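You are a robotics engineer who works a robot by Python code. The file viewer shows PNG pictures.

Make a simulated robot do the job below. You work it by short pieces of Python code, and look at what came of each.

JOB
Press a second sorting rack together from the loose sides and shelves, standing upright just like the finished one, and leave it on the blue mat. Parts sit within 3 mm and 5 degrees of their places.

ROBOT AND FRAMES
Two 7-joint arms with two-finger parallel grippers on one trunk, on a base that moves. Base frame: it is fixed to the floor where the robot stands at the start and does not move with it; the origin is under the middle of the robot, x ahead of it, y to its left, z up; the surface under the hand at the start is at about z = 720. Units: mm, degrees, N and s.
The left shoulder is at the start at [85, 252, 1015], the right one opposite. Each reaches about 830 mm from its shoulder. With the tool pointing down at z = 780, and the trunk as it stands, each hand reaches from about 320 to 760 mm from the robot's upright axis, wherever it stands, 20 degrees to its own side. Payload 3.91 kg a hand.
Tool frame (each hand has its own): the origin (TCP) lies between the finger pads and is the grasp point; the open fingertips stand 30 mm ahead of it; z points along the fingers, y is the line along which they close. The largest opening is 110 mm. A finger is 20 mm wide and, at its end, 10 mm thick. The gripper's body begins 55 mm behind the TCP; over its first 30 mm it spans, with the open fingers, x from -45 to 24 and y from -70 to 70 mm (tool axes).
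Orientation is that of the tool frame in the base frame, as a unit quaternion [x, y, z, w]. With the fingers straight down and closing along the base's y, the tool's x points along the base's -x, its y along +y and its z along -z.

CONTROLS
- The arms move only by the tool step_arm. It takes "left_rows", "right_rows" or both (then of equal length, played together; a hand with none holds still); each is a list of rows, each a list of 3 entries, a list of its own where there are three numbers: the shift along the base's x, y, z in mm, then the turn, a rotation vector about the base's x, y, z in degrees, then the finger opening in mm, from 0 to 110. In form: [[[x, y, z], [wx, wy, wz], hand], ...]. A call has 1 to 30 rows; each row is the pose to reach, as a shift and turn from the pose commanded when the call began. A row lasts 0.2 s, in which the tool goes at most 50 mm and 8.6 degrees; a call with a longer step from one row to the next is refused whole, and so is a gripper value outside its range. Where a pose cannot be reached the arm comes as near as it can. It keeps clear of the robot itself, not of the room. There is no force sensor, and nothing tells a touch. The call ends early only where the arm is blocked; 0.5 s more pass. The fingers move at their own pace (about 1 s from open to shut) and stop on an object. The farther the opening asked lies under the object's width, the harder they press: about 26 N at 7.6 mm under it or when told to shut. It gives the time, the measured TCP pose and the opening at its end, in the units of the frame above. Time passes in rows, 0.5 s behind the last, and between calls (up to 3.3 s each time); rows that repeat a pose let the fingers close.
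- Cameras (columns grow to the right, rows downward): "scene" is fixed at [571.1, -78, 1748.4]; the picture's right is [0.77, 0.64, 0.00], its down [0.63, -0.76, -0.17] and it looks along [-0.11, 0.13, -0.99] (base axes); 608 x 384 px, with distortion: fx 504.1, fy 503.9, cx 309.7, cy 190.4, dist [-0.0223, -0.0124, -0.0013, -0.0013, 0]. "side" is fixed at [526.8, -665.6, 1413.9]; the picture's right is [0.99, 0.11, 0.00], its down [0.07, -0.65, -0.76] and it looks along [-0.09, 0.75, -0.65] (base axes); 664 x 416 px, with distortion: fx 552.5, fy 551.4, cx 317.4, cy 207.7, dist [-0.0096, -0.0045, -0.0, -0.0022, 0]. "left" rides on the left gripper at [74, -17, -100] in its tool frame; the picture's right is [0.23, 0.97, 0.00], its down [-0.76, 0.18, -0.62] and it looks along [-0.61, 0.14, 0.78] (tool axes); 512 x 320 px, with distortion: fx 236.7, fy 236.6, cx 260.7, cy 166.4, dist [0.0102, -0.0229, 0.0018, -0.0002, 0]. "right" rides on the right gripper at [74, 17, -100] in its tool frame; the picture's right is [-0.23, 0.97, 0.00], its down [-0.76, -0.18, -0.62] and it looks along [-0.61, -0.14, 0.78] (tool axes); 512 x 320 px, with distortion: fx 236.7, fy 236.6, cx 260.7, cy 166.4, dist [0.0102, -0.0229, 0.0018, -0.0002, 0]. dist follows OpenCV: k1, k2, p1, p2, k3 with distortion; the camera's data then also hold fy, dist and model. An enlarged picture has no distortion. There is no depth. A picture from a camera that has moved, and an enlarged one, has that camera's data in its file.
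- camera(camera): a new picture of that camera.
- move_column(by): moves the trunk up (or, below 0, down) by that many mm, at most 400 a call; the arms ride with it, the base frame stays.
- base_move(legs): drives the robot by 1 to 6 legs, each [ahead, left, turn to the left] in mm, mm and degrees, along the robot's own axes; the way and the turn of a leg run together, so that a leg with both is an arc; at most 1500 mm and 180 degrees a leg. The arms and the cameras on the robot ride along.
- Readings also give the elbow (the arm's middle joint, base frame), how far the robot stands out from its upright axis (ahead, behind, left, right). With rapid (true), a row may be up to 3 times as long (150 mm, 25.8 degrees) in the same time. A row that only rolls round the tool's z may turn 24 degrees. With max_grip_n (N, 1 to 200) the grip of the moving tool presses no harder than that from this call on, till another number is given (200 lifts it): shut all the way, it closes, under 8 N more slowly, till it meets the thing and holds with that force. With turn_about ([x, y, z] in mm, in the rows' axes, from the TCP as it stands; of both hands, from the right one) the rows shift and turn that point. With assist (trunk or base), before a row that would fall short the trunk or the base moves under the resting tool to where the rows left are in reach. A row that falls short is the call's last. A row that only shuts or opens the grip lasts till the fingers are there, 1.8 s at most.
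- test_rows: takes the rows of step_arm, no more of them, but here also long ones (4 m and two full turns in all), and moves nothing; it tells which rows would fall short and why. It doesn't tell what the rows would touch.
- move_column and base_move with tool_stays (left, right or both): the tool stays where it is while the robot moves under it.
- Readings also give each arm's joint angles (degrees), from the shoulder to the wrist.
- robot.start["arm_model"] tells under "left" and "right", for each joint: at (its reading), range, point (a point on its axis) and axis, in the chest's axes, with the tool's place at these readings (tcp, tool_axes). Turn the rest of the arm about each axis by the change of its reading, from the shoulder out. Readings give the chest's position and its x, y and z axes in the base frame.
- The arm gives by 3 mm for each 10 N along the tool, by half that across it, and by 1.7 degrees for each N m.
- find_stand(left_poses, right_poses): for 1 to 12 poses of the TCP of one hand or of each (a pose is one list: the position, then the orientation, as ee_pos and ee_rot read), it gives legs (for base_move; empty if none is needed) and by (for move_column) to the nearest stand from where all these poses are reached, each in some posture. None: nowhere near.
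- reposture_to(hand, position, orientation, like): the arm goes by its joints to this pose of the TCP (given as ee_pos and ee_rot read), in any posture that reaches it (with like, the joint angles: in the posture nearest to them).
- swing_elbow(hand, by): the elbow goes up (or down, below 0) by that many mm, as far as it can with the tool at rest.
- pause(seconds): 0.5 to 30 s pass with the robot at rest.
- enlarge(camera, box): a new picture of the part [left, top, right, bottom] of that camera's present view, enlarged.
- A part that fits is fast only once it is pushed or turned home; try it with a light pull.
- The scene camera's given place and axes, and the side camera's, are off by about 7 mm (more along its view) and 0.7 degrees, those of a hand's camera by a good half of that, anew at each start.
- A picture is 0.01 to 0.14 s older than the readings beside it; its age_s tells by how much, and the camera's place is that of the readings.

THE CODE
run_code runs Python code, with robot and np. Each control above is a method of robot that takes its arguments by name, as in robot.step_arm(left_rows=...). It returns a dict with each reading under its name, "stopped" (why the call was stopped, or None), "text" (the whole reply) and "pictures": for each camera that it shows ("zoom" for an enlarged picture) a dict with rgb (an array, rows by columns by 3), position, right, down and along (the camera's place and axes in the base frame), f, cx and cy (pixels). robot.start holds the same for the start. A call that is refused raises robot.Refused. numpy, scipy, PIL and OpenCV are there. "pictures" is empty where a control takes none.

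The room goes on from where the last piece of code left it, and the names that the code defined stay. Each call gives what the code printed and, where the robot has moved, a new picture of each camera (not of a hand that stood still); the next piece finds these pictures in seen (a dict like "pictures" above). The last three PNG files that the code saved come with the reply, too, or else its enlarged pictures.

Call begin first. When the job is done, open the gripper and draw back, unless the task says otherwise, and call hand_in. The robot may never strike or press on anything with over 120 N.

Request:
begin()

```text
The code runs in /workdir/runs/start0.
time_s: 0.0
left_ee_pos: [514.1, 165.2, 962.9]
left_ee_rot: [0.001, 1.0, 0.0, 0.0]
left_gripper_width: 109.8
left_joint angles: [134.3, 36.0, -78.7, 99.9, 100.7, -105.0, 66.1]
left_elbow: [366.0, 424.0, 1069.0]
right_ee_pos: [453.9, -207.9, 1033.5]
right_ee_rot: [-0.001, 1.0, 0.0, 0.0]
right_gripper_width: 110.0
right_joint angles: [137.6, 42.8, -68.4, 107.8, -70.3, 115.2, -108.8]
right_elbow: [339.8, -457.9, 1083.6]
trunk travel left (down, up): [-275.0, 239.0]
robot x, y, heading: [1.0, -1.5, 0.2]
stands out: [562.0, 319.0, 494.0, 532.0]
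chest position: [69.6, 0.5, 1027.6]
chest axes: [[0.82, 0.0, -0.5723], [0.0, 1.0, 0.0], [0.5723, 0.0, 0.82]]
at 0 s; pictures: scene, right, left, side
```

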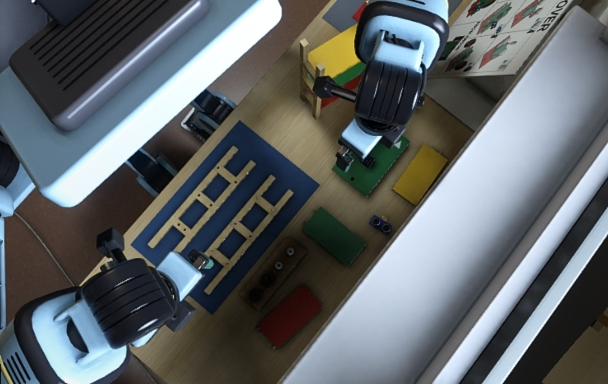

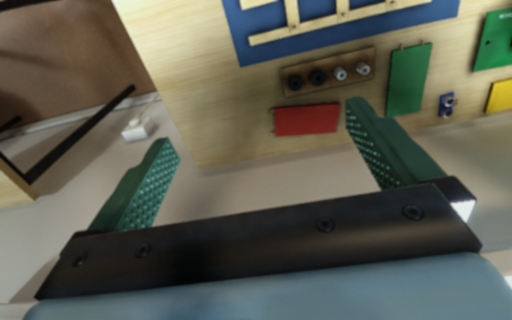

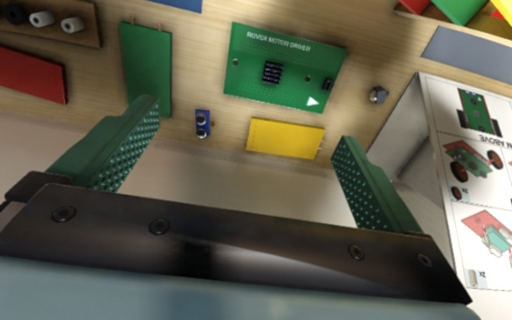

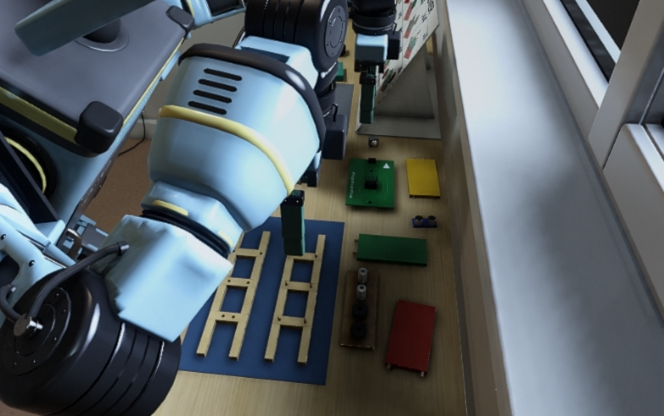

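```python
import numpy as np, cv2
from PIL import Image
print(robot.start.keys())
for k,v in robot.start['pictures'].items():
    print(k,{a:(b if a!='rgb' else b.shape) for a,b in v.items()})
print(robot.start['arm_model'])
def save(p,name): Image.fromarray(p['rgb']).save(name)
a=robot.enlarge(camera='scene',box=[130,110,330,320]); save(a['pictures']['zoom'],'a.png')
b=robot.enlarge(camera='scene',box=[280,0,440,130]); save(b['pictures']['zoom'],'b.png')
c=robot.enlarge(camera='side',box=[170,200,460,400]); save(c['pictures']['zoom'],'c.png')
print({k:(v if k!='rgb' else v.shape) for k,v in a['pictures']['zoom'].items()})
```

```text
dict_keys(['stopped', 'text', 'time_s', 'left_ee_pos', 'left_ee_rot', 'left_gripper_width', 'left_joint angles', 'left_elbow', 'right_ee_pos', 'right_ee_rot', 'right_gripper_width', 'right_joint angles', 'right_elbow', 'trunk travel left (down, up)', 'robot x, y, heading', 'stands out', 'chest position', 'chest axes', 'pictures', 'arm_model'])
scene {'position': array([ 571.1,  -78. , 1748.4]), 'right': array([0.7709, 0.6369, 0.    ]), 'down': array([ 0.6279, -0.76  , -0.1678]), 'along': array([-0.1069,  0.1294, -0.9858]), 'f': 504.1, 'cx': 309.7, 'cy': 190.4, 'fy': 503.9, 'dist': array([-0.0223, -0.0124, -0.0013, -0.0013,  0.    ]), 'model': 'radial', 'age_s': 0.023, 'rgb': (384, 608, 3)}
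right {'position': array([ 380.9, -190.7, 1133.5]), 'right': array([2.267e-01, 9.739e-01, 7.000e-04]), 'down': array([ 0.7613, -0.1776,  0.6236]), 'along': array([ 0.6076, -0.1408, -0.7817]), 'f': 236.7, 'cx': 260.7, 'cy': 166.4, 'fy': 236.6, 'dist': array([ 0.0102, -0.0229,  0.0018, -0.0002,  0.    ]), 'model': 'radial', 'age_s': 0.045, 'rgb': (320, 512, 3)}
left {'position': array([ 438.6,  147.8, 1063.6]), 'right': array([-0.2262,  0.9741,  0.    ]), 'down': array([0.7623, 0.177 , 0.6226]), 'along': array([ 0.6064,  0.1408, -0.7826]), 'f': 236.7, 'cx': 260.7, 'cy': 166.4, 'fy': 236.6, 'dist': array([ 0.0102, -0.0229,  0.0018, -0.0002,  0.    ]), 'model': 'radial', 'age_s': 0.031, 'rgb': (320, 512, 3)}
side {'position': array([ 526.8, -665.6, 1413.9]), 'right': array([0.9936, 0.1129, 0.    ]), 'down': array([ 0.0734, -0.6466, -0.7593]), 'along': array([-0.0857,  0.7544, -0.6508]), 'f': 552.5, 'cx': 317.4, 'cy': 207.7, 'fy': 551.4, 'dist': array([-0.0096, -0.0045, -0.    , -0.0022,  0.    ]), 'model': 'radial', 'age_s': 0.03, 'rgb': (416, 664, 3)}
{'left': {'at': [134.25, 35.95, -78.75, 99.87, 100.65, -105.03, 66.08], 'range': [[-66.0, 170.0], [-23.0, 147.0], [-147.0, 147.0], [2.0, 144.0], [-164.0, 164.0], [-115.0, 115.0], [-172.0, 172.0]], 'point': [[20.0, 182.0, 0.0], [20.0, 252.0, 0.0], [77.9, 310.6, 56.4], [221.3, 423.6, 204.2], [256.8, 350.1, 266.7], [292.9, 165.7, 357.9], [324.4, 165.6, 312.8]], 'axis': [[0.0, -1.0, 0.0], [-0.6978, 0.0, 0.7163], [-0.5798, -0.5871, -0.5649], [0.7665, -0.158, -0.6225], [-0.1728, 0.8828, -0.4368], [-0.7496, -0.4056, -0.5231], [-0.5723, 0.0001, 0.8201]], 'slides': [False, False, False, False, False, False, False], 'tcp': [401.6, 165.6, 202.1], 'tool_axes': [[-0.8201, -0.0001, -0.5723], [0.0, 1.0, -0.0001], [0.5723, -0.0001, -0.8201]]},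 'right': {'at': [137.55, 42.82, -68.35, 107.8, -70.34, 115.16, -108.78], 'range': [[-66.0, 170.0], [-23.0, 147.0], [-147.0, 147.0], [2.0, 144.0], [-164.0, 164.0], [-115.0, 115.0], [-172.0, 172.0]], 'point': [[20.0, -182.0, 0.0], [20.0, -252.0, 0.0], [69.4, -319.9, 54.0], [189.4, -457.7, 201.6], [204.5, -386.7, 274.3], [203.6, -207.6, 381.9], [235.1, -207.6, 336.8]], 'axis': [[0.0, -1.0, 0.0], [0.7379, 0.0, -0.6749], [0.4951, -0.6797, 0.5412], [-0.855, -0.2706, 0.4424], [-0.0045, 0.8569, 0.5154], [-0.776, 0.322, -0.5423], [0.5728, -0.0001, -0.8197]], 'slides': [False, False, False, False, False, False, False], 'tcp': [312.4, -207.7, 226.2], 'tool_axes': [[-0.8197, 0.0001, -0.5728], [0.0001, 1.0, 0.0], [0.5728, -0.0001, -0.8197]]}}
{'position': array([ 571.1,  -78. , 1748.4]), 'right': array([0.7709, 0.6369, 0.    ]), 'down': array([ 0.6279, -0.76  , -0.1678]), 'along': array([-0.1069,  0.1294, -0.9858]), 'f': 918.0, 'cx': 449.6, 'cy': 146.5, 'age_s': 0.023, 'rgb': (384, 608, 3)}
at 0 s; pictures: a.png, b.png, c.png
```

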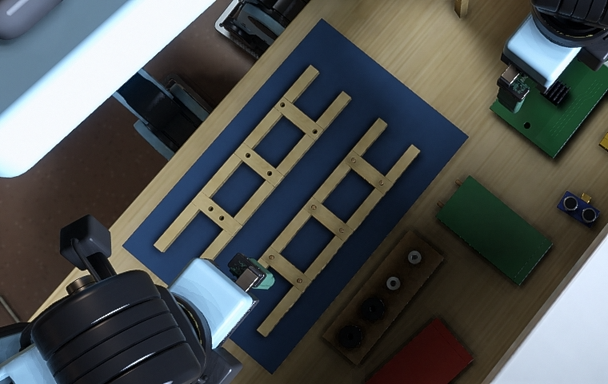

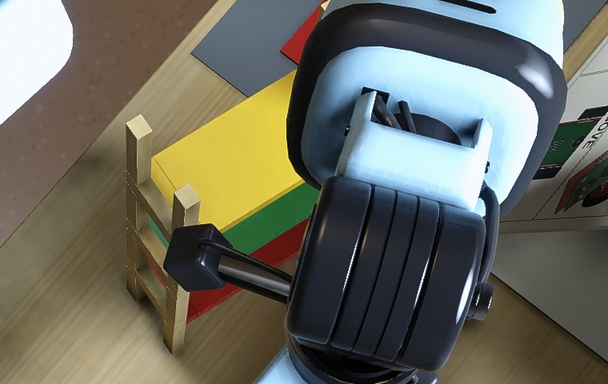

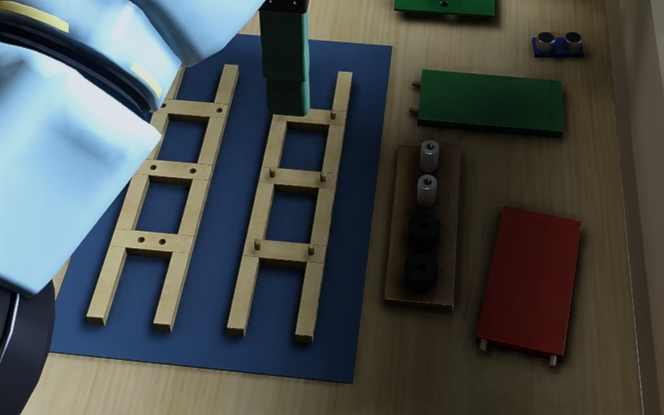

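```python
def zoom(cam,box,name=None):
    r=robot.enlarge(camera=cam,box=box); p=r['pictures']['zoom']
    if name: save(p,name)
    return p
z1=zoom('side',[185,220,345,370],'a.png')
z2=zoom('side',[335,225,455,300],'b.png')
z3=zoom('side',[340,290,470,385],'c.png')
```

```text
at 0 s; pictures: a.png, b.png, c.png
```

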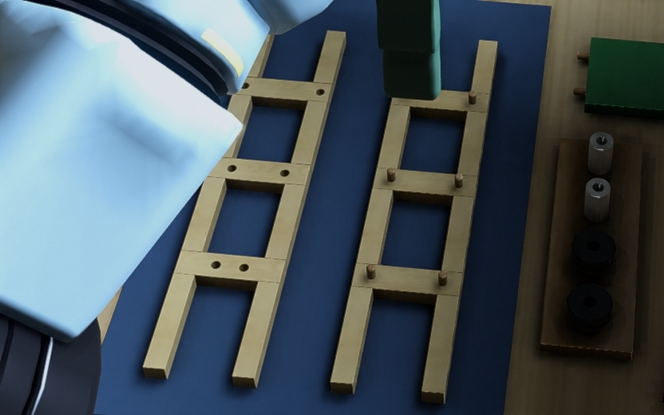

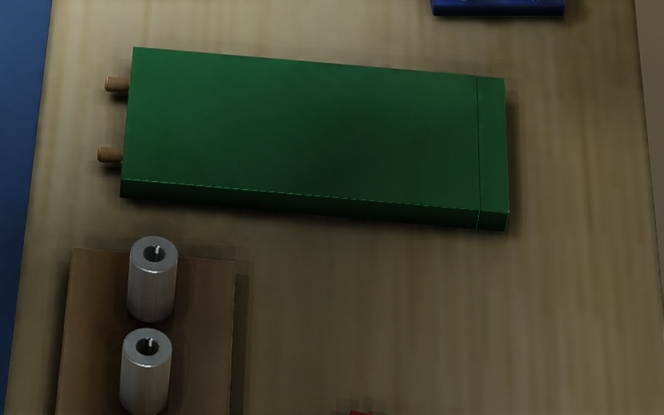

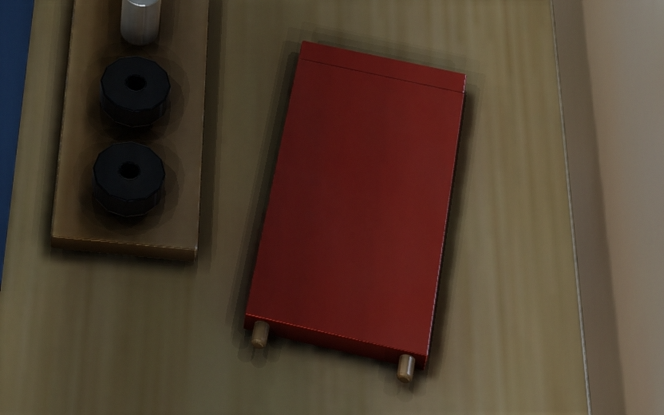

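```python
z1=zoom('left',[230,95,350,170],'a.png')
z2=zoom('left',[100,5,230,130],'b.png')
z3=zoom('scene',[140,140,300,300],'c.png')
```

```text
at 0 s; pictures: a.png, b.png, c.png
```

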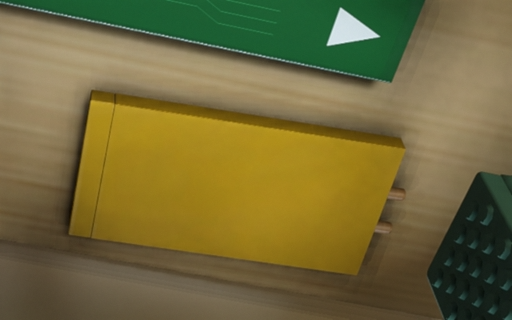

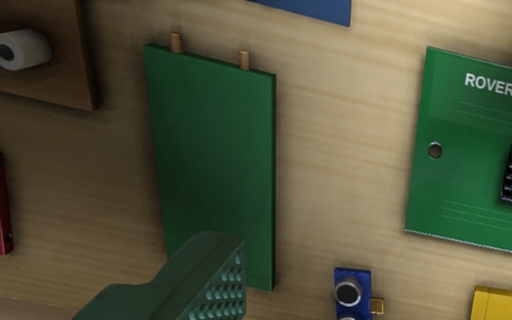

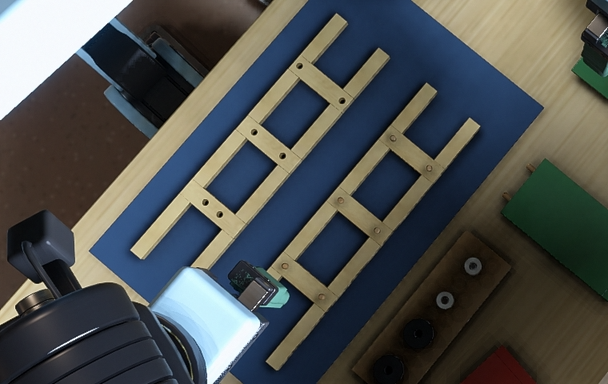

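```python
from scipy.spatial.transform import Rotation as Rot
np.set_printoptions(precision=2,suppress=True,linewidth=160)
def camR(p):
    M=np.array([p['right'],p['down'],p['along']],float).T
    U,_,Vt=np.linalg.svd(M); return U@Vt
def Kof(p): return np.array([[p['f'],0,p['cx']],[0,p.get('fy',p['f']),p['cy']],[0,0,1.]])
def ray(p,uv):
    uv=np.array(uv,float).reshape(-1,1,2)
    d=np.array(p.get('dist',np.zeros(5)),float)
    n=cv2.undistortPoints(uv,Kof(p),d).reshape(-1,2)
    v=np.c_[n,np.ones(len(n))]@camR(p).T
    return v/np.linalg.norm(v,axis=1,keepdims=True)
def onz(p,uv,z):
    v=ray(p,uv); o=np.array(p['position'],float)
    return o+v*((z-o[2])/v[:,2])[:,None]
def proj(p,P):
    P=np.array(P,float).reshape(-1,3); c=(P-np.array(p['position']))@camR(p)
    d=np.array(p.get('dist',np.zeros(5)),float)
    return cv2.projectPoints(c,np.zeros(3),np.zeros(3),Kof(p),d)[0].reshape(-1,2)
def tri(obs):
    A=np.zeros((3,3));b=np.zeros(3)
    for p,uv in obs:
        v=ray(p,uv)[0]; M=np.eye(3)-np.outer(v,v); A+=M; b+=M@np.array(p['position'])
    X=np.linalg.solve(A,b)
    return X,[float(np.linalg.norm(np.cross(X-np.array(p['position']),ray(p,uv)[0]))) for p,uv in obs]
S0=robot.start['pictures']
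def topview(p,z,x0,x1,y0,y1,s=2):
    # picture with +x up, +y left
    xs=np.arange(x1,x0,-1/s); ys=np.arange(y1,y0,-1/s)
    Y,X=np.meshgrid(ys,xs); P=np.c_[X.ravel(),Y.ravel(),np.full(X.size,z)]
    uv=proj(p,P).reshape(X.shape+(2,)).astype(np.float32)
    im=cv2.remap(p['rgb'],uv[...,0],uv[...,1],cv2.INTER_CUBIC)
    return im
def grid(im,x0,x1,y0,y1,s,step=50):
    im=im.copy()
    for x in np.arange(np.ceil(x0/step)*step,x1,step):
        r=int((x1-x)*s); cv2.line(im,(0,r),(12,r),(255,255,0),1); cv2.putText(im,str(int(x)),(14,r+4),0,0.4,(255,255,0),1)
        for y in np.arange(np.ceil(y0/step)*step,y1,step):
            c=int((y1-y)*s); cv2.drawMarker(im,(c,r),(255,255,0),cv2.MARKER_CROSS,5,1)
    for y in np.arange(np.ceil(y0/step)*step,y1,step):
        c=int((y1-y)*s); cv2.putText(im,str(int(y)),(c-12,12),0,0.4,(255,255,0),1)
    return im
for n,k in (('a.png','scene'),('b.png','side')):
    im=topview(S0[k],720,200,900,-500,600,1)
    im=(255*(im/255.)**0.7).astype(np.uint8)
    Image.fromarray(grid(im,200,900,-500,600,1)).save(n)
print(tri([(z3,(299,66)),(zoom('side',[185,220,345,370]),(245,85))]))
zs=zoom('side',[185,220,345,370])
for a,b in (((342,100),(320,92)),((254,131),(231,168)),((282,156),(285,173)),((205,202),(215,264)),((220,214),(244,267))):
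    print(tri([(z3,a),(zs,b)]))
```

```text
(array([302.88, -29.61, 758.71]), [10.587516830355272, 10.587516830355323])
(array([349.01, -28.69, 756.79]), [10.427854998067028, 10.427854998066977])
(array([309.78, -94.84, 756.83]), [10.38200482655221, 10.38200482655219])
(array([341.77, -95.92, 757.68]), [10.333861056980176, 10.333861056980115])
(array([ 318.08, -164.67,  758.08]), [10.071554980542382, 10.071554980542459])
(array([ 333.95, -164.34,  757.32]), [10.027289557465352, 10.027289557465387])
at 0 s; pictures: a.png, b.png
```

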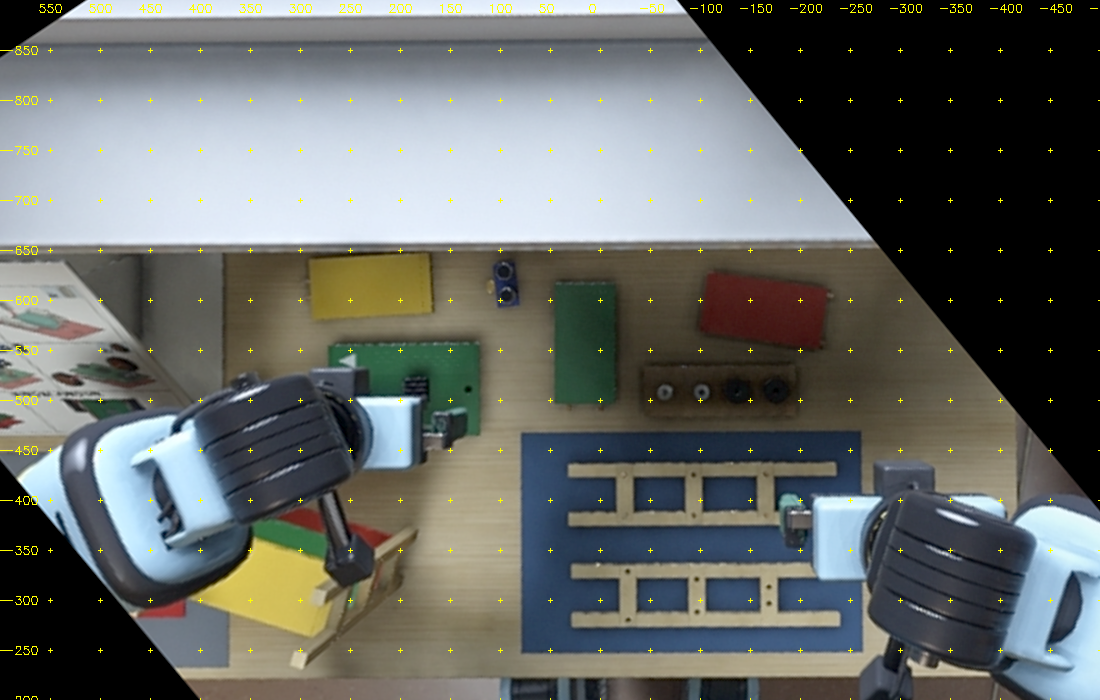

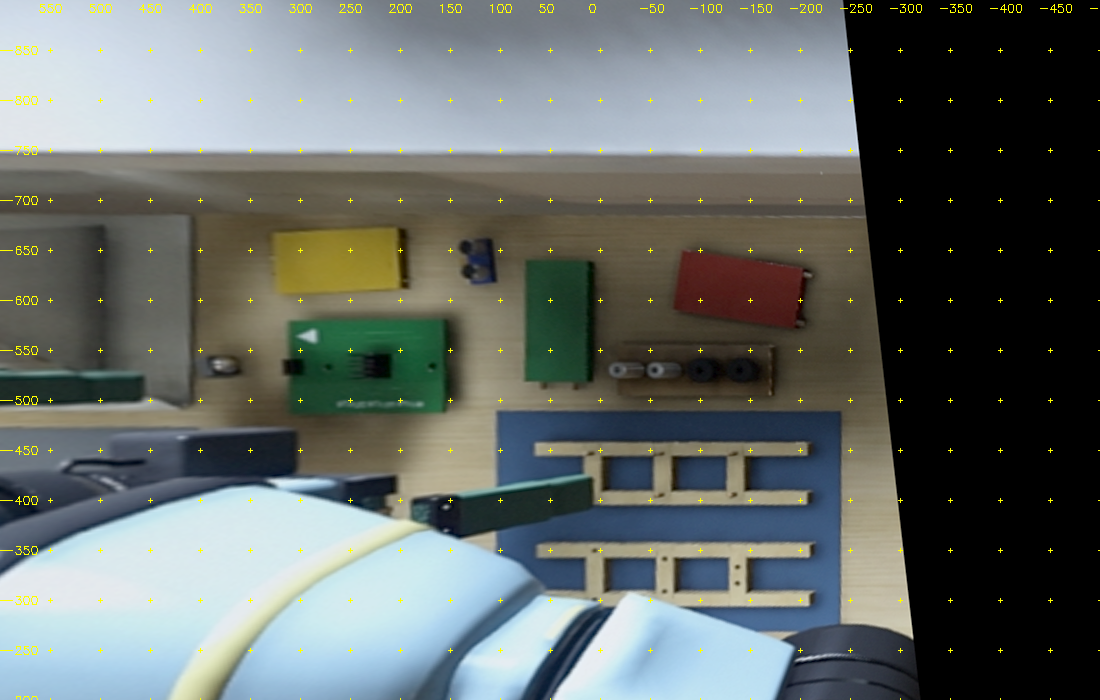

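```python
ST={k:v for k,v in robot.start.items()}
CMD={h:(np.array(ST[h+'_ee_pos'],float),Rot.from_quat(ST[h+'_ee_rot'])) for h in ('left','right')}
GRIP={'left':110.,'right':110.}
def upd(r):
    for k,v in r.items():
        if k not in('pictures',): ST[k]=v
    return r
def meas(h): return np.array(ST[h+'_ee_pos'],float),Rot.from_quat(ST[h+'_ee_rot'])
def Rzy(z,y):
    z=np.array(z,float); z/=np.linalg.norm(z); y=np.array(y,float); y-=z*(y@z); y/=np.linalg.norm(y)
    return Rot.from_matrix(np.array([np.cross(y,z),y,z]).T)
DOWN=Rzy([0,0,-1],[0,1,0])
def rv(x=0,y=0,z=0): return Rot.from_rotvec(np.radians([x,y,z]))
def path(h,p,R,g=None,v=35,w=7,n=None,start=None):
    p0,R0=start or CMD[h]
    p=p0 if p is None else np.array(p,float); R=R0 if R is None else R
    d=p-p0; r=(R*R0.inv()).as_rotvec()
    if n is None: n=int(max(1,np.ceil(np.linalg.norm(d)/v),np.ceil(np.degrees(np.linalg.norm(r))/w)))
    return [(p0+d*i/n,Rot.from_rotvec(r*i/n)*R0,GRIP[h] if g is None else g) for i in range(1,n+1)]
def torows(h,poses):
    p0,R0=CMD[h]
    return [[[float(a) for a in (p-p0)],[float(a) for a in np.degrees((R*R0.inv()).as_rotvec())],float(g)] for p,R,g in poses]
def show(h):
    p,R=meas(h); pc,Rc=CMD[h]
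    print(h,'pos',p,'err',p-pc,'rot err',np.degrees((R*Rc.inv()).as_rotvec()),'grip',ST[h+'_gripper_width'],'elbow',ST[h+'_elbow'],'q',ST[h+'_joint angles'])
def play(h,poses,quiet=False,**kw):
    r=None
    while poses:
        ch,poses=poses[:24],poses[24:]
        r=upd(robot.step_arm(**{h+'_rows':torows(h,ch)},**kw))
        CMD[h]=(ch[-1][0].copy(),ch[-1][1]); GRIP[h]=ch[-1][2]
        if r['stopped']:
            print('STOPPED',r['text']); CMD[h]=meas(h); raise RuntimeError('stopped')
    if not quiet: show(h)
    return r
def go(h,p=None,R=None,g=None,v=35,w=7,n=None,quiet=False,**kw): return play(h,path(h,p,R,g,v,w,n),quiet=quiet,**kw)
def test(h,p=None,R=None):
    r=robot.test_rows(**{h+'_rows':torows(h,path(h,p,R,v=45,w=8))}); print(r['text']); return r
def camoff(h): return np.array([74,-17 if h=='left' else 17,-100.])
for k in ('left','right'):
    p,R=meas(k); pic=S0[k]
    print(R.inv().apply(pic['position']-p), (R.inv().as_matrix()@camR(pic)).T.round(4).tolist())
r=test('right',[400,-150,950],rv(y=30)*DOWN)
print(r.keys())
```

```text
[  75.47  -17.55 -100.7 ] [[0.2281, 0.9736, 0.0], [-0.7619, 0.1785, -0.6226], [-0.6061, 0.142, 0.7826]]
[  72.97   17.35 -100.  ] [[-0.2286, 0.9735, -0.0007], [-0.7609, -0.1791, -0.6236], [-0.6073, -0.142, 0.7817]]
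every row is in reach
dict_keys(['stopped', 'text', 'every row is in reach', 'pictures'])
at 0 s; pictures: scene, side
```

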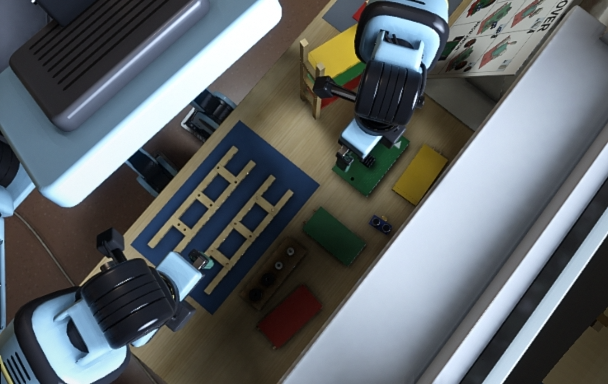

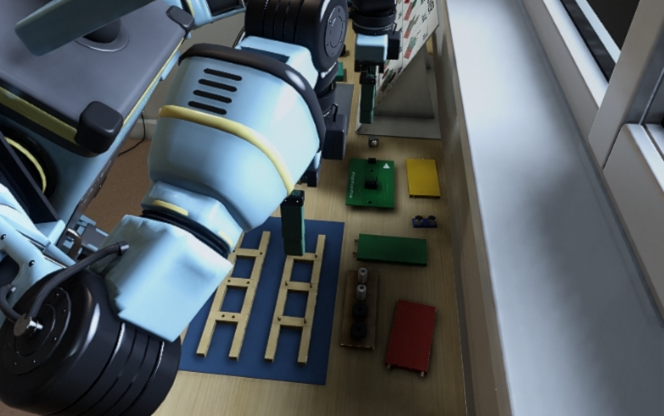

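```python
VIEWS=[]
def snap(h,name=None,boxes=()):
    r=upd(robot.camera(camera=h)); p=r['pictures'][h]
    p['tcp']=meas(h) if h in CMD else None; p['cmd']=CMD.get(h); p['cam']=h
    if name: save(p,name)
    return p
def zoom(cam,box,name=None):
    r=upd(robot.enlarge(camera=cam,box=[float(b) for b in box])); p=r['pictures']['zoom']; p['cam']=cam
    if cam in CMD: p['tcp']=meas(cam); p['cmd']=CMD[cam]
    if name: save(p,name)
    return p
r=go('right',[400,-130,930],rv(y=25)*DOWN)
print(r['text'])
p=snap('right'); VIEWS.append(p)
pp,R=meas('right'); print(R.inv().apply(p['position']-pp), (R.inv().as_matrix()@camR(p)).T.round(4).tolist())
```

```text
right pos [ 401.8 -128.8  928.8] err [ 1.8  1.2 -1.2] rot err [0.02 0.07 0.11] grip 110.0 elbow [370.1, -415.7, 1080.1] q [139.4, 34.3, -91.5, 107.9, -52.5, 99.3, -103.8]
time_s: 1.6
left_ee_pos: [513.6, 165.1, 963.3]
left_ee_rot: [0.001, 1.0, 0.0, 0.0]
left_gripper_width: 109.8
left_joint angles: [135.6, 36.0, -79.2, 99.7, 101.5, -105.0, 66.1]
left_elbow: [367.4, 425.3, 1065.3]
right_ee_pos: [401.8, -128.8, 928.8]
right_ee_rot: [-0.001, 0.976, 0.0, -0.217]
right_gripper_width: 110.0
right_joint angles: [139.4, 34.3, -91.5, 107.9, -52.5, 99.3, -103.8]
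right_elbow: [370.1, -415.7, 1080.1]
right joints allow a turn about the tool's z of: [300.0, -70.0]
trunk travel left (down, up): [-275.0, 239.0]
robot x, y, heading: [0.9, -1.5, 0.2]
stands out: [562.0, 320.0, 494.0, 476.0]
chest position: [68.1, 0.3, 1023.2]
chest axes: [[0.8175, 0.0, -0.5759], [0.0, 1.0, 0.0001], [0.5759, -0.0001, 0.8175]]
[  72.37   16.9  -100.5 ] [[-0.2278, 0.9737, -0.0015], [-0.7605, -0.1789, -0.6243], [-0.6081, -0.1411, 0.7812]]
at 2 s; pictures: scene, right, side
```

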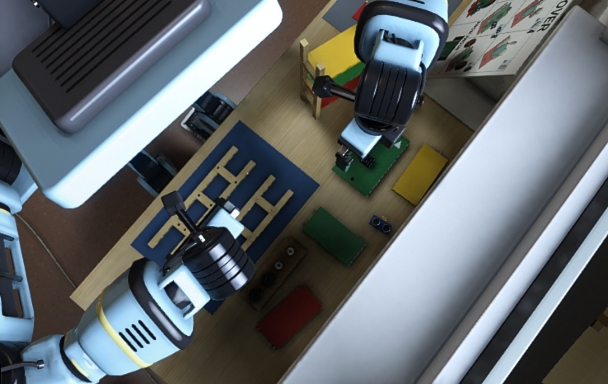

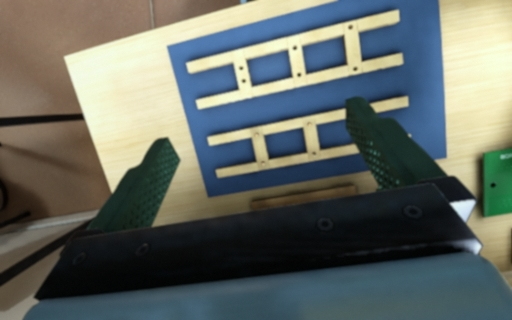

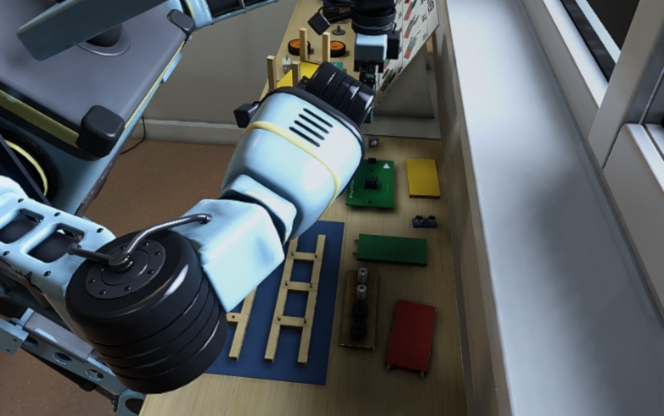

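```python
z1=zoom('right',[220,10,380,110],'a.png')
z2=zoom('right',[230,100,340,175],'b.png')
z3=zoom('side',[240,15,360,100],'c.png')
print(z1['position'],z2['position'],p['position'],z1['f'])
```

```text
[ 378.8 -112.  1050.5] [ 378.8 -112.  1050.5] [ 378.8 -112.  1050.5] 747.0
at 2 s; pictures: a.png, b.png, c.png
```

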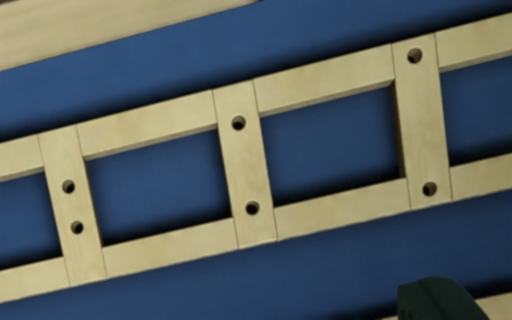

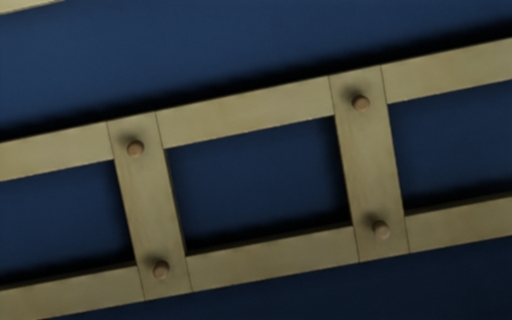

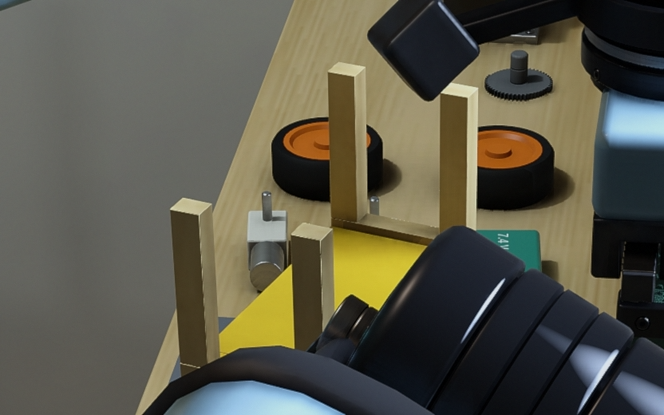

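```python
H0=onz(z1,[(68,187),(77,227),(238,123),(252,208),(415,56),(429,189)],734)
print(H0)
def zoomat(cam,P,name=None,margin=8,minw=None,pic=None):
    pic=pic or snap(cam)
    h,w=pic['rgb'].shape[:2]
    uv=proj(pic,P); lo=uv.min(0)-margin; hi=uv.max(0)+margin; c=(lo+hi)/2
    ww=max(hi[0]-lo[0],(hi[1]-lo[1])*w/h,minw or w/6); hh=ww*h/w
    ww=min(ww,w);hh=min(hh,h)
    l=np.clip(c[0]-ww/2,0,w-ww); t=np.clip(c[1]-hh/2,0,h-hh)
    return zoom(cam,[l,t,l+ww,t+hh],name)
CAL={'right':[],'left':[]}
def calview(h):
    pic=snap(h); zs=[]
    for k in range(3):
        uv=proj(pic,H0[2*k:2*k+2])
        if (uv>5).all() and (uv[:,0]<507).all() and (uv[:,1]<315).all():
            zs.append((k,zoomat(h,H0[2*k:2*k+2],pic=pic)))
    CAL[h].append((pic,zs)); return pic,zs
def montage(ims,name,cols=3,scale=1):
    ims=[i['rgb'] if isinstance(i,dict) else i for i in ims]
    h=max(i.shape[0] for i in ims); w=max(i.shape[1] for i in ims)
    rows=(len(ims)+cols-1)//cols; M=np.zeros((rows*h,cols*w,3),np.uint8)
    for n,i in enumerate(ims): M[n//cols*h:n//cols*h+i.shape[0],n%cols*w:n%cols*w+i.shape[1]]=i
    if scale!=1: M=cv2.resize(M,None,fx=scale,fy=scale,interpolation=cv2.INTER_AREA if scale<1 else cv2.INTER_CUBIC)
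    Image.fromarray(M).save(name)
calview('right')
go('right',[370,-110,830],rv(y=20)*DOWN); calview('right')
go('right',[340,-110,820],rv(y=0)*DOWN); calview('right')
montage([z for v in CAL['right'] for k,z in v[1]],'a.png')
```

```text
[[ 320.72 -156.24  734.  ]
 [ 336.25 -156.06  734.  ]
 [ 312.89  -86.45  734.  ]
 [ 344.38  -86.39  734.  ]
 [ 305.23  -19.26  734.  ]
 [ 352.25  -19.58  734.  ]]
right pos [ 370.6 -108.5  826.9] err [ 0.6  1.5 -3.1] rot err [-0.29  0.04 -0.3 ] grip 110.0 elbow [378.1, -410.8, 1038.0] q [131.0, 33.6, -97.3, 118.9, -67.7, 86.2, -96.5]
right pos [ 340.3 -110.3  818.6] err [ 0.3 -0.3 -1.4] rot err [0.   0.11 0.  ] grip 110.0 elbow [375.2, -414.3, 1058.1] q [134.5, 33.9, -100.3, 136.9, -88.1, 80.8, -77.7]
at 4 s; pictures: scene, right, side, a.png
```

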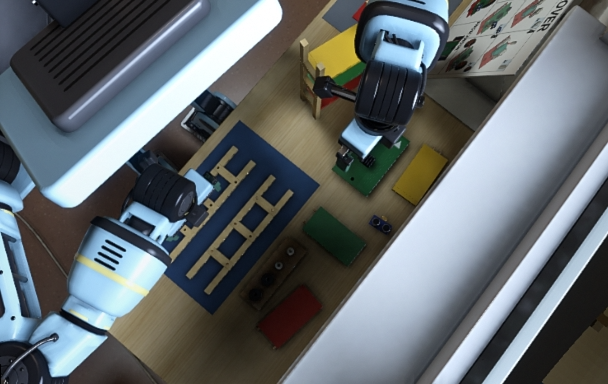

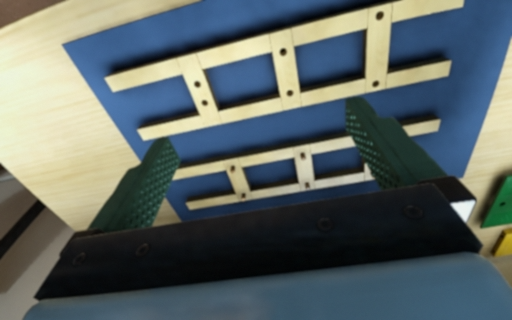

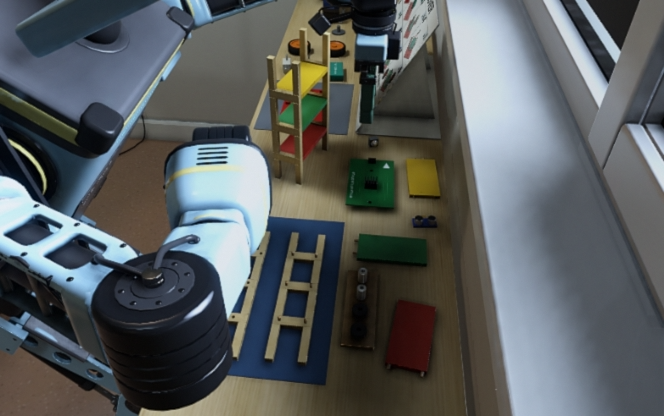

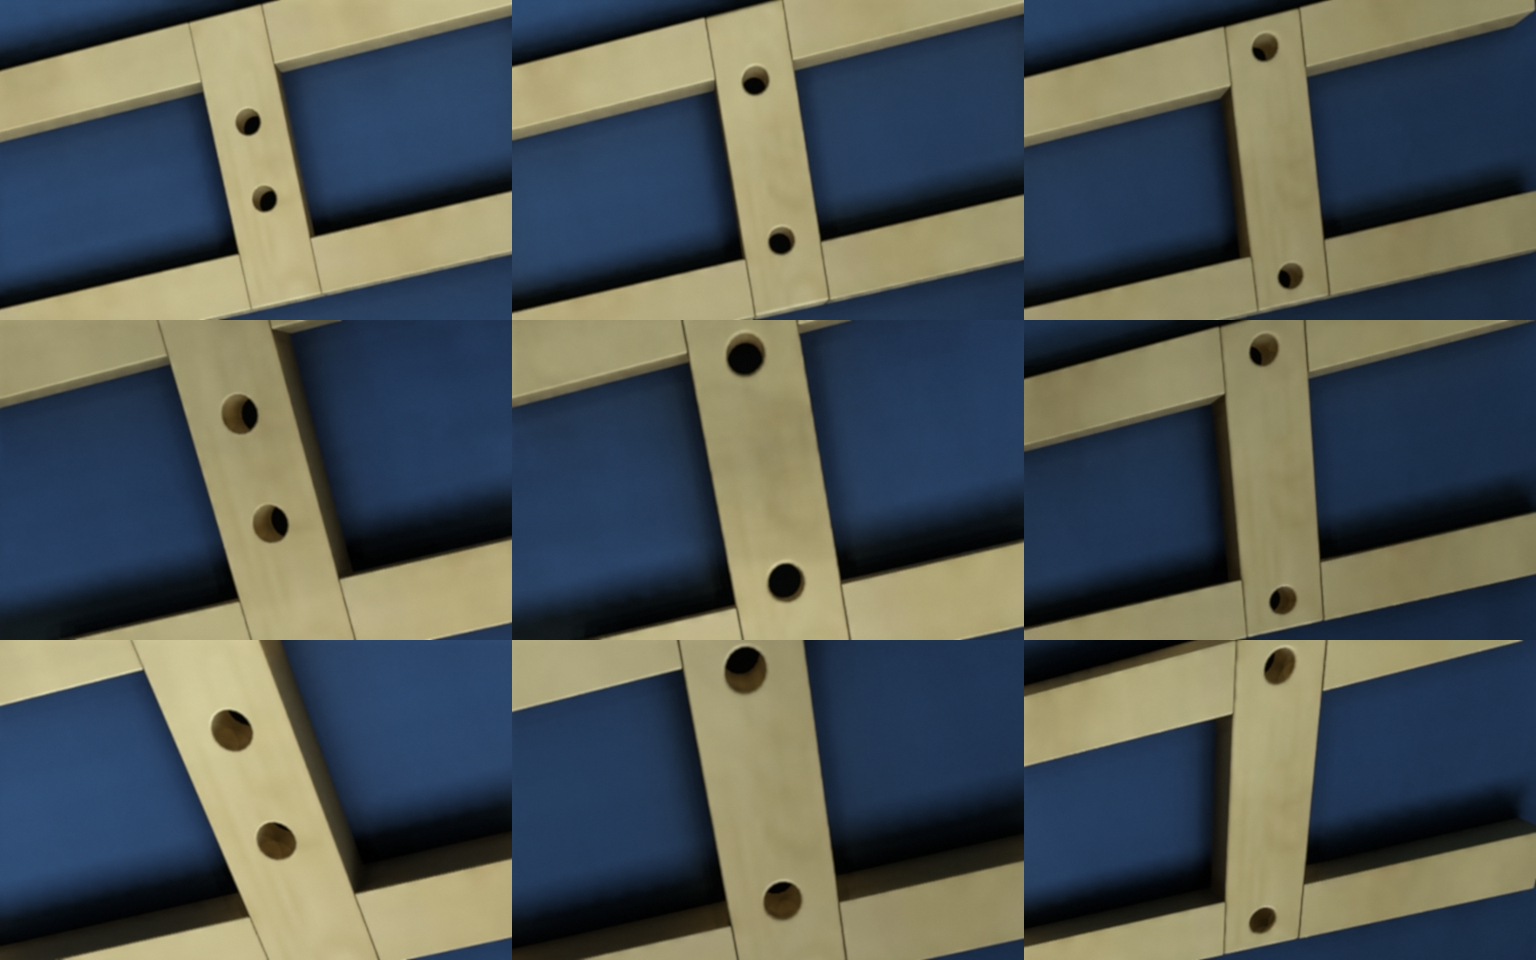

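```python
z1=zoom('side',[170,20,430,190],'a.png')
z2=zoom('side',[235,85,345,155],'b.png')
z3=zoom('side',[235,120,345,190],'c.png')
```

```text
at 4 s; pictures: a.png, b.png, c.png
```

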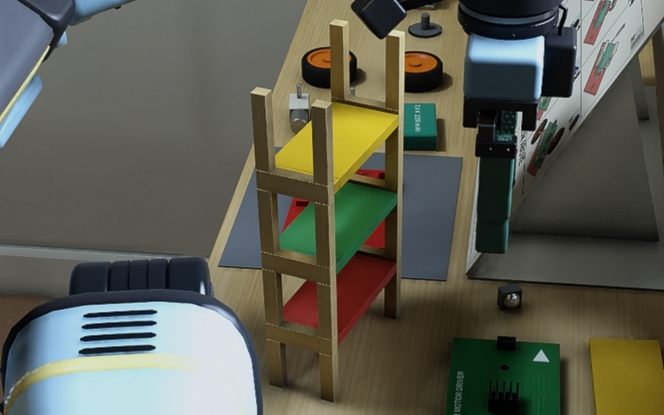

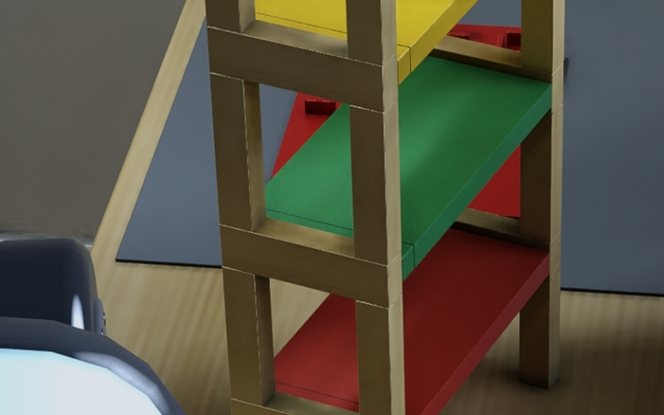

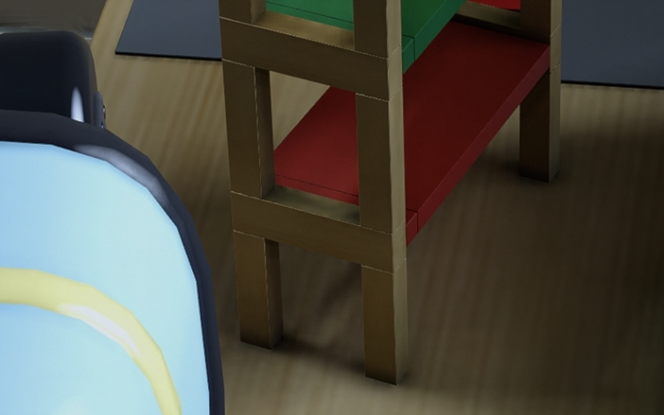

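```python
for pos,R in (([350,-100,830],rv(z=40)*rv(y=10)*DOWN),([370,-70,840],rv(z=80)*rv(y=10)*DOWN),([380,-100,860],rv(x=20)*rv(y=20)*DOWN),([370,-100,840],rv(z=-35)*rv(y=15)*DOWN),([400,-100,830],rv(y=40)*DOWN)):
    go('right',pos,R); robot.pause(seconds=0.5); calview('right')
montage([z for v in CAL['right'][3:] for k,z in v[1]],'a.png',cols=3,scale=0.6)
```

```text
right pos [ 351.1 -100.5  831.1] err [ 1.1 -0.5  1.1] rot err [ 0.12 -0.06  0.03] grip 110.0 elbow [385.8, -383.0, 1056.6] q [135.0, 28.5, -97.9, 127.6, -76.8, 87.6, -122.7]
right pos [371.3 -69.9 840.3] err [1.3 0.1 0.3] rot err [-0.1  -0.05  0.07] grip 110.0 elbow [403.2, -342.5, 1056.3] q [135.2, 20.9, -95.2, 122.4, -79.6, 93.1, -159.4]
right pos [380.3 -99.1 860.1] err [0.3 0.9 0.1] rot err [-0.   -0.11 -0.04] grip 110.0 elbow [351.0, -451.5, 1030.1] q [129.4, 42.4, -92.4, 120.1, -62.3, 75.0, -109.3]
right pos [369.3 -99.2 838.8] err [-0.7  0.8 -1.2] rot err [ 0.02 -0.04 -0.49] grip 110.0 elbow [364.9, -429.8, 1066.4] q [140.0, 37.2, -101.9, 125.6, -69.1, 73.3, -61.0]
right pos [399.9 -99.4 829.6] err [-0.1  0.6 -0.4] rot err [0.   0.13 0.  ] grip 110.0 elbow [395.1, -379.7, 1011.3] q [127.9, 27.4, -97.8, 99.0, -51.1, 96.5, -108.8]
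at 16 s; pictures: scene, right, side, a.png
```

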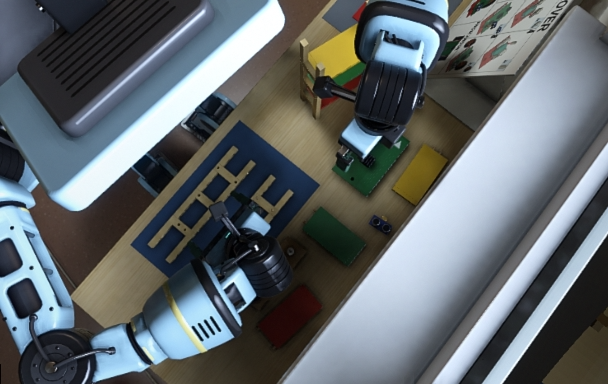

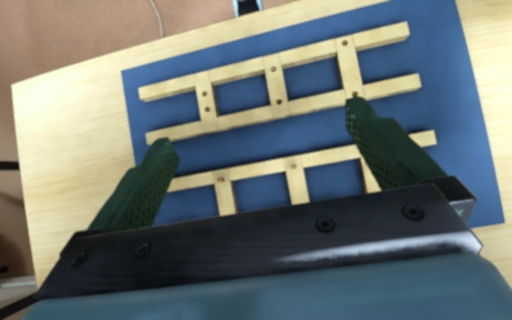

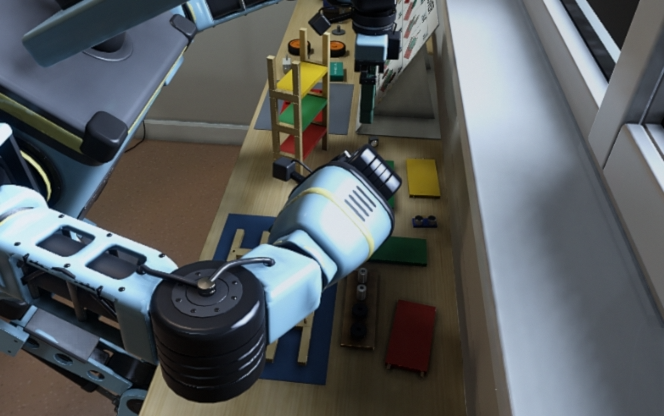

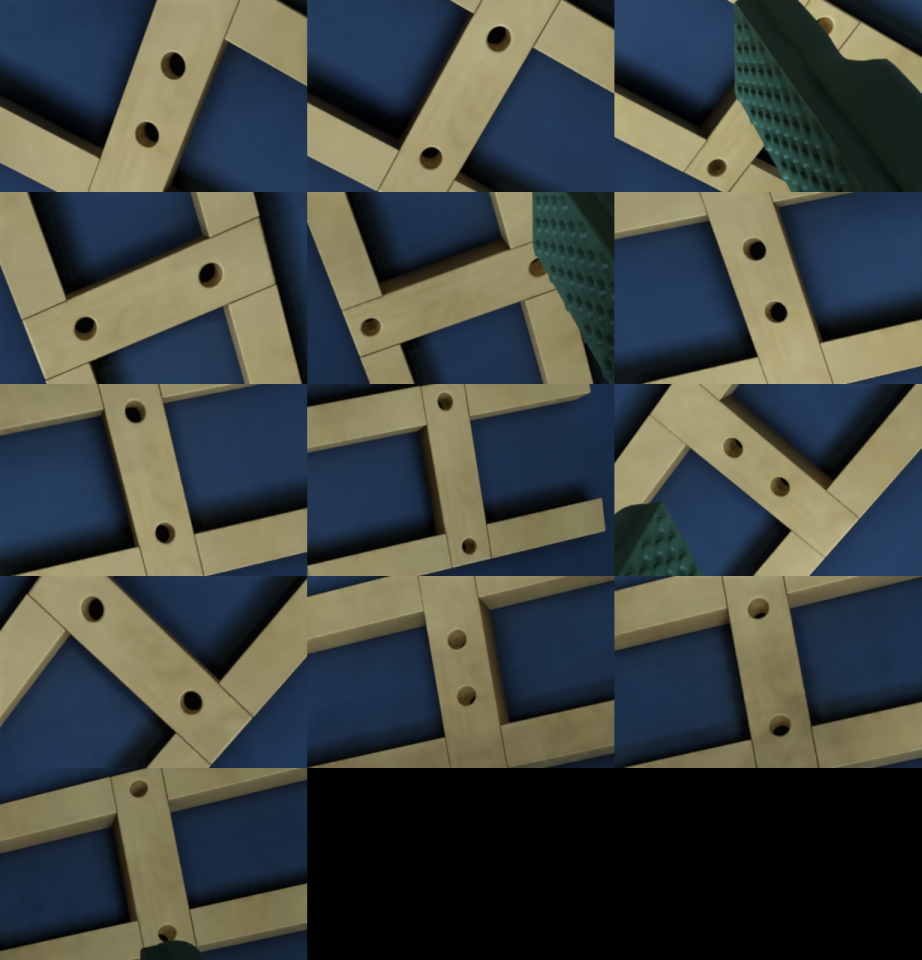

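```python
from scipy.optimize import least_squares
from scipy import ndimage as ndi
def patch(p,C,ex,ey,half=9,s=10):
    a=np.arange(-half*s,half*s+1)/s; U,V=np.meshgrid(a,a)
    P=np.array(C)+U.ravel()[:,None]*np.array(ex)+V.ravel()[:,None]*np.array(ey)
    uv=proj(p,P).reshape(U.shape+(2,)).astype(np.float32)
    return cv2.remap(p['rgb'],uv[...,0],uv[...,1],cv2.INTER_CUBIC,borderMode=cv2.BORDER_REPLICATE)
def findhole(p,C,ex=(1,0,0),ey=(0,1,0),r0=3.1,half=9,s=10,search=5,ch=None):
    im=patch(p,C,ex,ey,half,s); g=im.astype(float).mean(2) if ch is None else im[...,ch].astype(float)
    g=ndi.gaussian_filter(g,1.5)
    gy,gx=np.gradient(g); th=np.linspace(0,2*np.pi,48,endpoint=False); c0=half*s
    best=(-1e9,)
    off=np.arange(-search*s,search*s+1,2); X,Y=np.meshgrid(off+c0,off+c0)
    for r in (r0-0.2,r0,r0+0.2):
        sc=np.zeros(X.shape)
        for t in th:
            xx=np.clip((X+r*s*np.cos(t)).round().astype(int),0,2*c0); yy=np.clip((Y+r*s*np.sin(t)).round().astype(int),0,2*c0)
            sc+=np.clip(gx[yy,xx]*np.cos(t)+gy[yy,xx]*np.sin(t),-1,2.5)
        i=np.unravel_index(sc.argmax(),sc.shape)
        if sc[i]>best[0]: best=(sc[i],X[i],Y[i],r*s)
    _,cx,cy,r=best
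    for it in range(2):
        pts=[]
        for t in th:
            rr=np.arange(r-4,r+4.1,0.25); v=ndi.map_coordinates(g,[cy+rr*np.sin(t),cx+rr*np.cos(t)],order=3,prefilter=False)
            d=np.gradient(v); k=d.argmax()
            if 0<k<len(rr)-1: pts.append((cx+rr[k]*np.cos(t),cy+rr[k]*np.sin(t)))
        pts=np.array(pts)
        if len(pts)<10: return None
        f=least_squares(lambda x:np.hypot(pts[:,0]-x[0],pts[:,1]-x[1])-x[2],[cx,cy,r],loss='soft_l1',f_scale=0.5); cx,cy,r=f.x
    P=np.array(C)+(cx-c0)/s*np.array(ex)+(cy-c0)/s*np.array(ey)
    vis=im.copy(); cv2.circle(vis,(int(round(cx*16)),int(round(cy*16))),int(r*16),(255,0,0),1,cv2.LINE_AA,4)
    return dict(P=P,uv=proj(p,P)[0],r=r/s,n=len(pts),rms=np.sqrt(np.mean(f.fun**2))/s,vis=vis,score=best[0])
def holeobs(h):
    obs=[];vis=[]
    for vi,(pic,zs) in enumerate(CAL[h]):
        for k,z in zs:
            for j in (2*k,2*k+1):
                f=findhole(z,H0[j])
                if f is None: continue
                ok=f['n']>=42 and f['rms']<0.13
                print(vi,j,f['P'],round(f['r'],2),f['n'],round(f['rms'],3),ok)
                vis.append(f['vis'])
                if ok: obs.append((vi,j,z,f['uv']))
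    montage(vis,'a.png',cols=9,scale=0.8)
    return obs
OBS={'right':holeobs('right')}
```

```text
0 0 [ 320.62 -156.11  734.  ] 2.63 48 0.023 True
0 1 [ 336.34 -156.12  734.  ] 2.64 48 0.024 True
0 2 [312.86 -86.3  734.  ] 2.7 48 0.024 True
0 3 [344.33 -86.29 734.  ] 2.69 48 0.037 True
0 4 [305.04 -19.46 734.  ] 2.7 48 0.031 True
0 5 [352.22 -19.46 734.  ] 2.69 48 0.038 True
1 0 [ 319.09 -155.88  734.  ] 2.67 48 0.028 True
1 1 [ 334.76 -155.9   734.  ] 2.67 48 0.024 True
1 2 [311.3  -86.38 734.  ] 2.71 48 0.024 True
1 3 [342.73 -86.41 734.  ] 2.7 48 0.04 True
1 4 [303.54 -19.83 734.  ] 2.7 48 0.047 True
1 5 [350.55 -19.83 734.  ] 2.71 48 0.04 True
2 0 [ 318.72 -155.73  734.  ] 2.68 48 0.024 True
2 1 [ 334.3  -155.72  734.  ] 2.68 48 0.023 True
2 2 [310.99 -86.6  734.  ] 2.75 48 0.04 True
2 3 [342.21 -86.61 734.  ] 2.76 48 0.036 True
2 4 [303.15 -20.29 734.  ] 2.73 48 0.053 True
2 5 [349.91 -20.32 734.  ] 2.71 48 0.038 True
3 0 [ 320.74 -154.69  734.  ] 2.68 48 0.019 True
3 1 [ 336.41 -154.7   734.  ] 2.68 48 0.02 True
3 2 [313.07 -85.27 734.  ] 2.74 48 0.038 True
3 3 [344.37 -85.33 734.  ] 2.74 48 0.037 True
3 4 [305.37 -18.73 734.  ] 2.8 41 0.13 False
3 5 [352.3  -18.72 734.  ] 2.75 48 0.043 True
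4 2 [315.12 -84.03 734.  ] 2.73 48 0.035 True
4 3 [346.53 -84.06 734.  ] 2.73 48 0.044 True
4 4 [307.56 -17.39 734.  ] 2.66 41 0.103 False
4 5 [354.47 -17.45 734.  ] 2.74 48 0.047 True
5 0 [ 318.6  -156.43  734.  ] 2.66 48 0.021 True
5 1 [ 334.28 -156.42  734.  ] 2.65 48 0.024 True
5 2 [310.79 -86.86 734.  ] 2.71 48 0.028 True
5 3 [342.16 -86.81 734.  ] 2.71 48 0.043 True
5 4 [302.93 -20.34 734.  ] 2.7 48 0.046 True
5 5 [349.95 -20.3  734.  ] 2.7 48 0.047 True
6 0 [ 316.16 -155.45  734.  ] 2.68 48 0.032 True
6 1 [ 331.91 -155.45  734.  ] 2.68 48 0.029 True
6 2 [308.32 -85.59 734.  ] 2.73 48 0.036 True
6 3 [339.87 -85.58 734.  ] 2.74 48 0.027 True
7 0 [ 319.4  -155.72  734.  ] 2.68 48 0.025 True
7 1 [ 335.16 -155.74  734.  ] 2.68 48 0.041 True
7 2 [311.66 -85.94 734.  ] 2.73 48 0.053 True
7 3 [343.05 -85.98 734.  ] 2.7 48 0.048 True
7 4 [303.91 -19.14 734.  ] 2.72 48 0.024 True
7 5 [351.   -19.14 734.  ] 2.69 44 0.083 True
at 16 s; pictures: a.png
```

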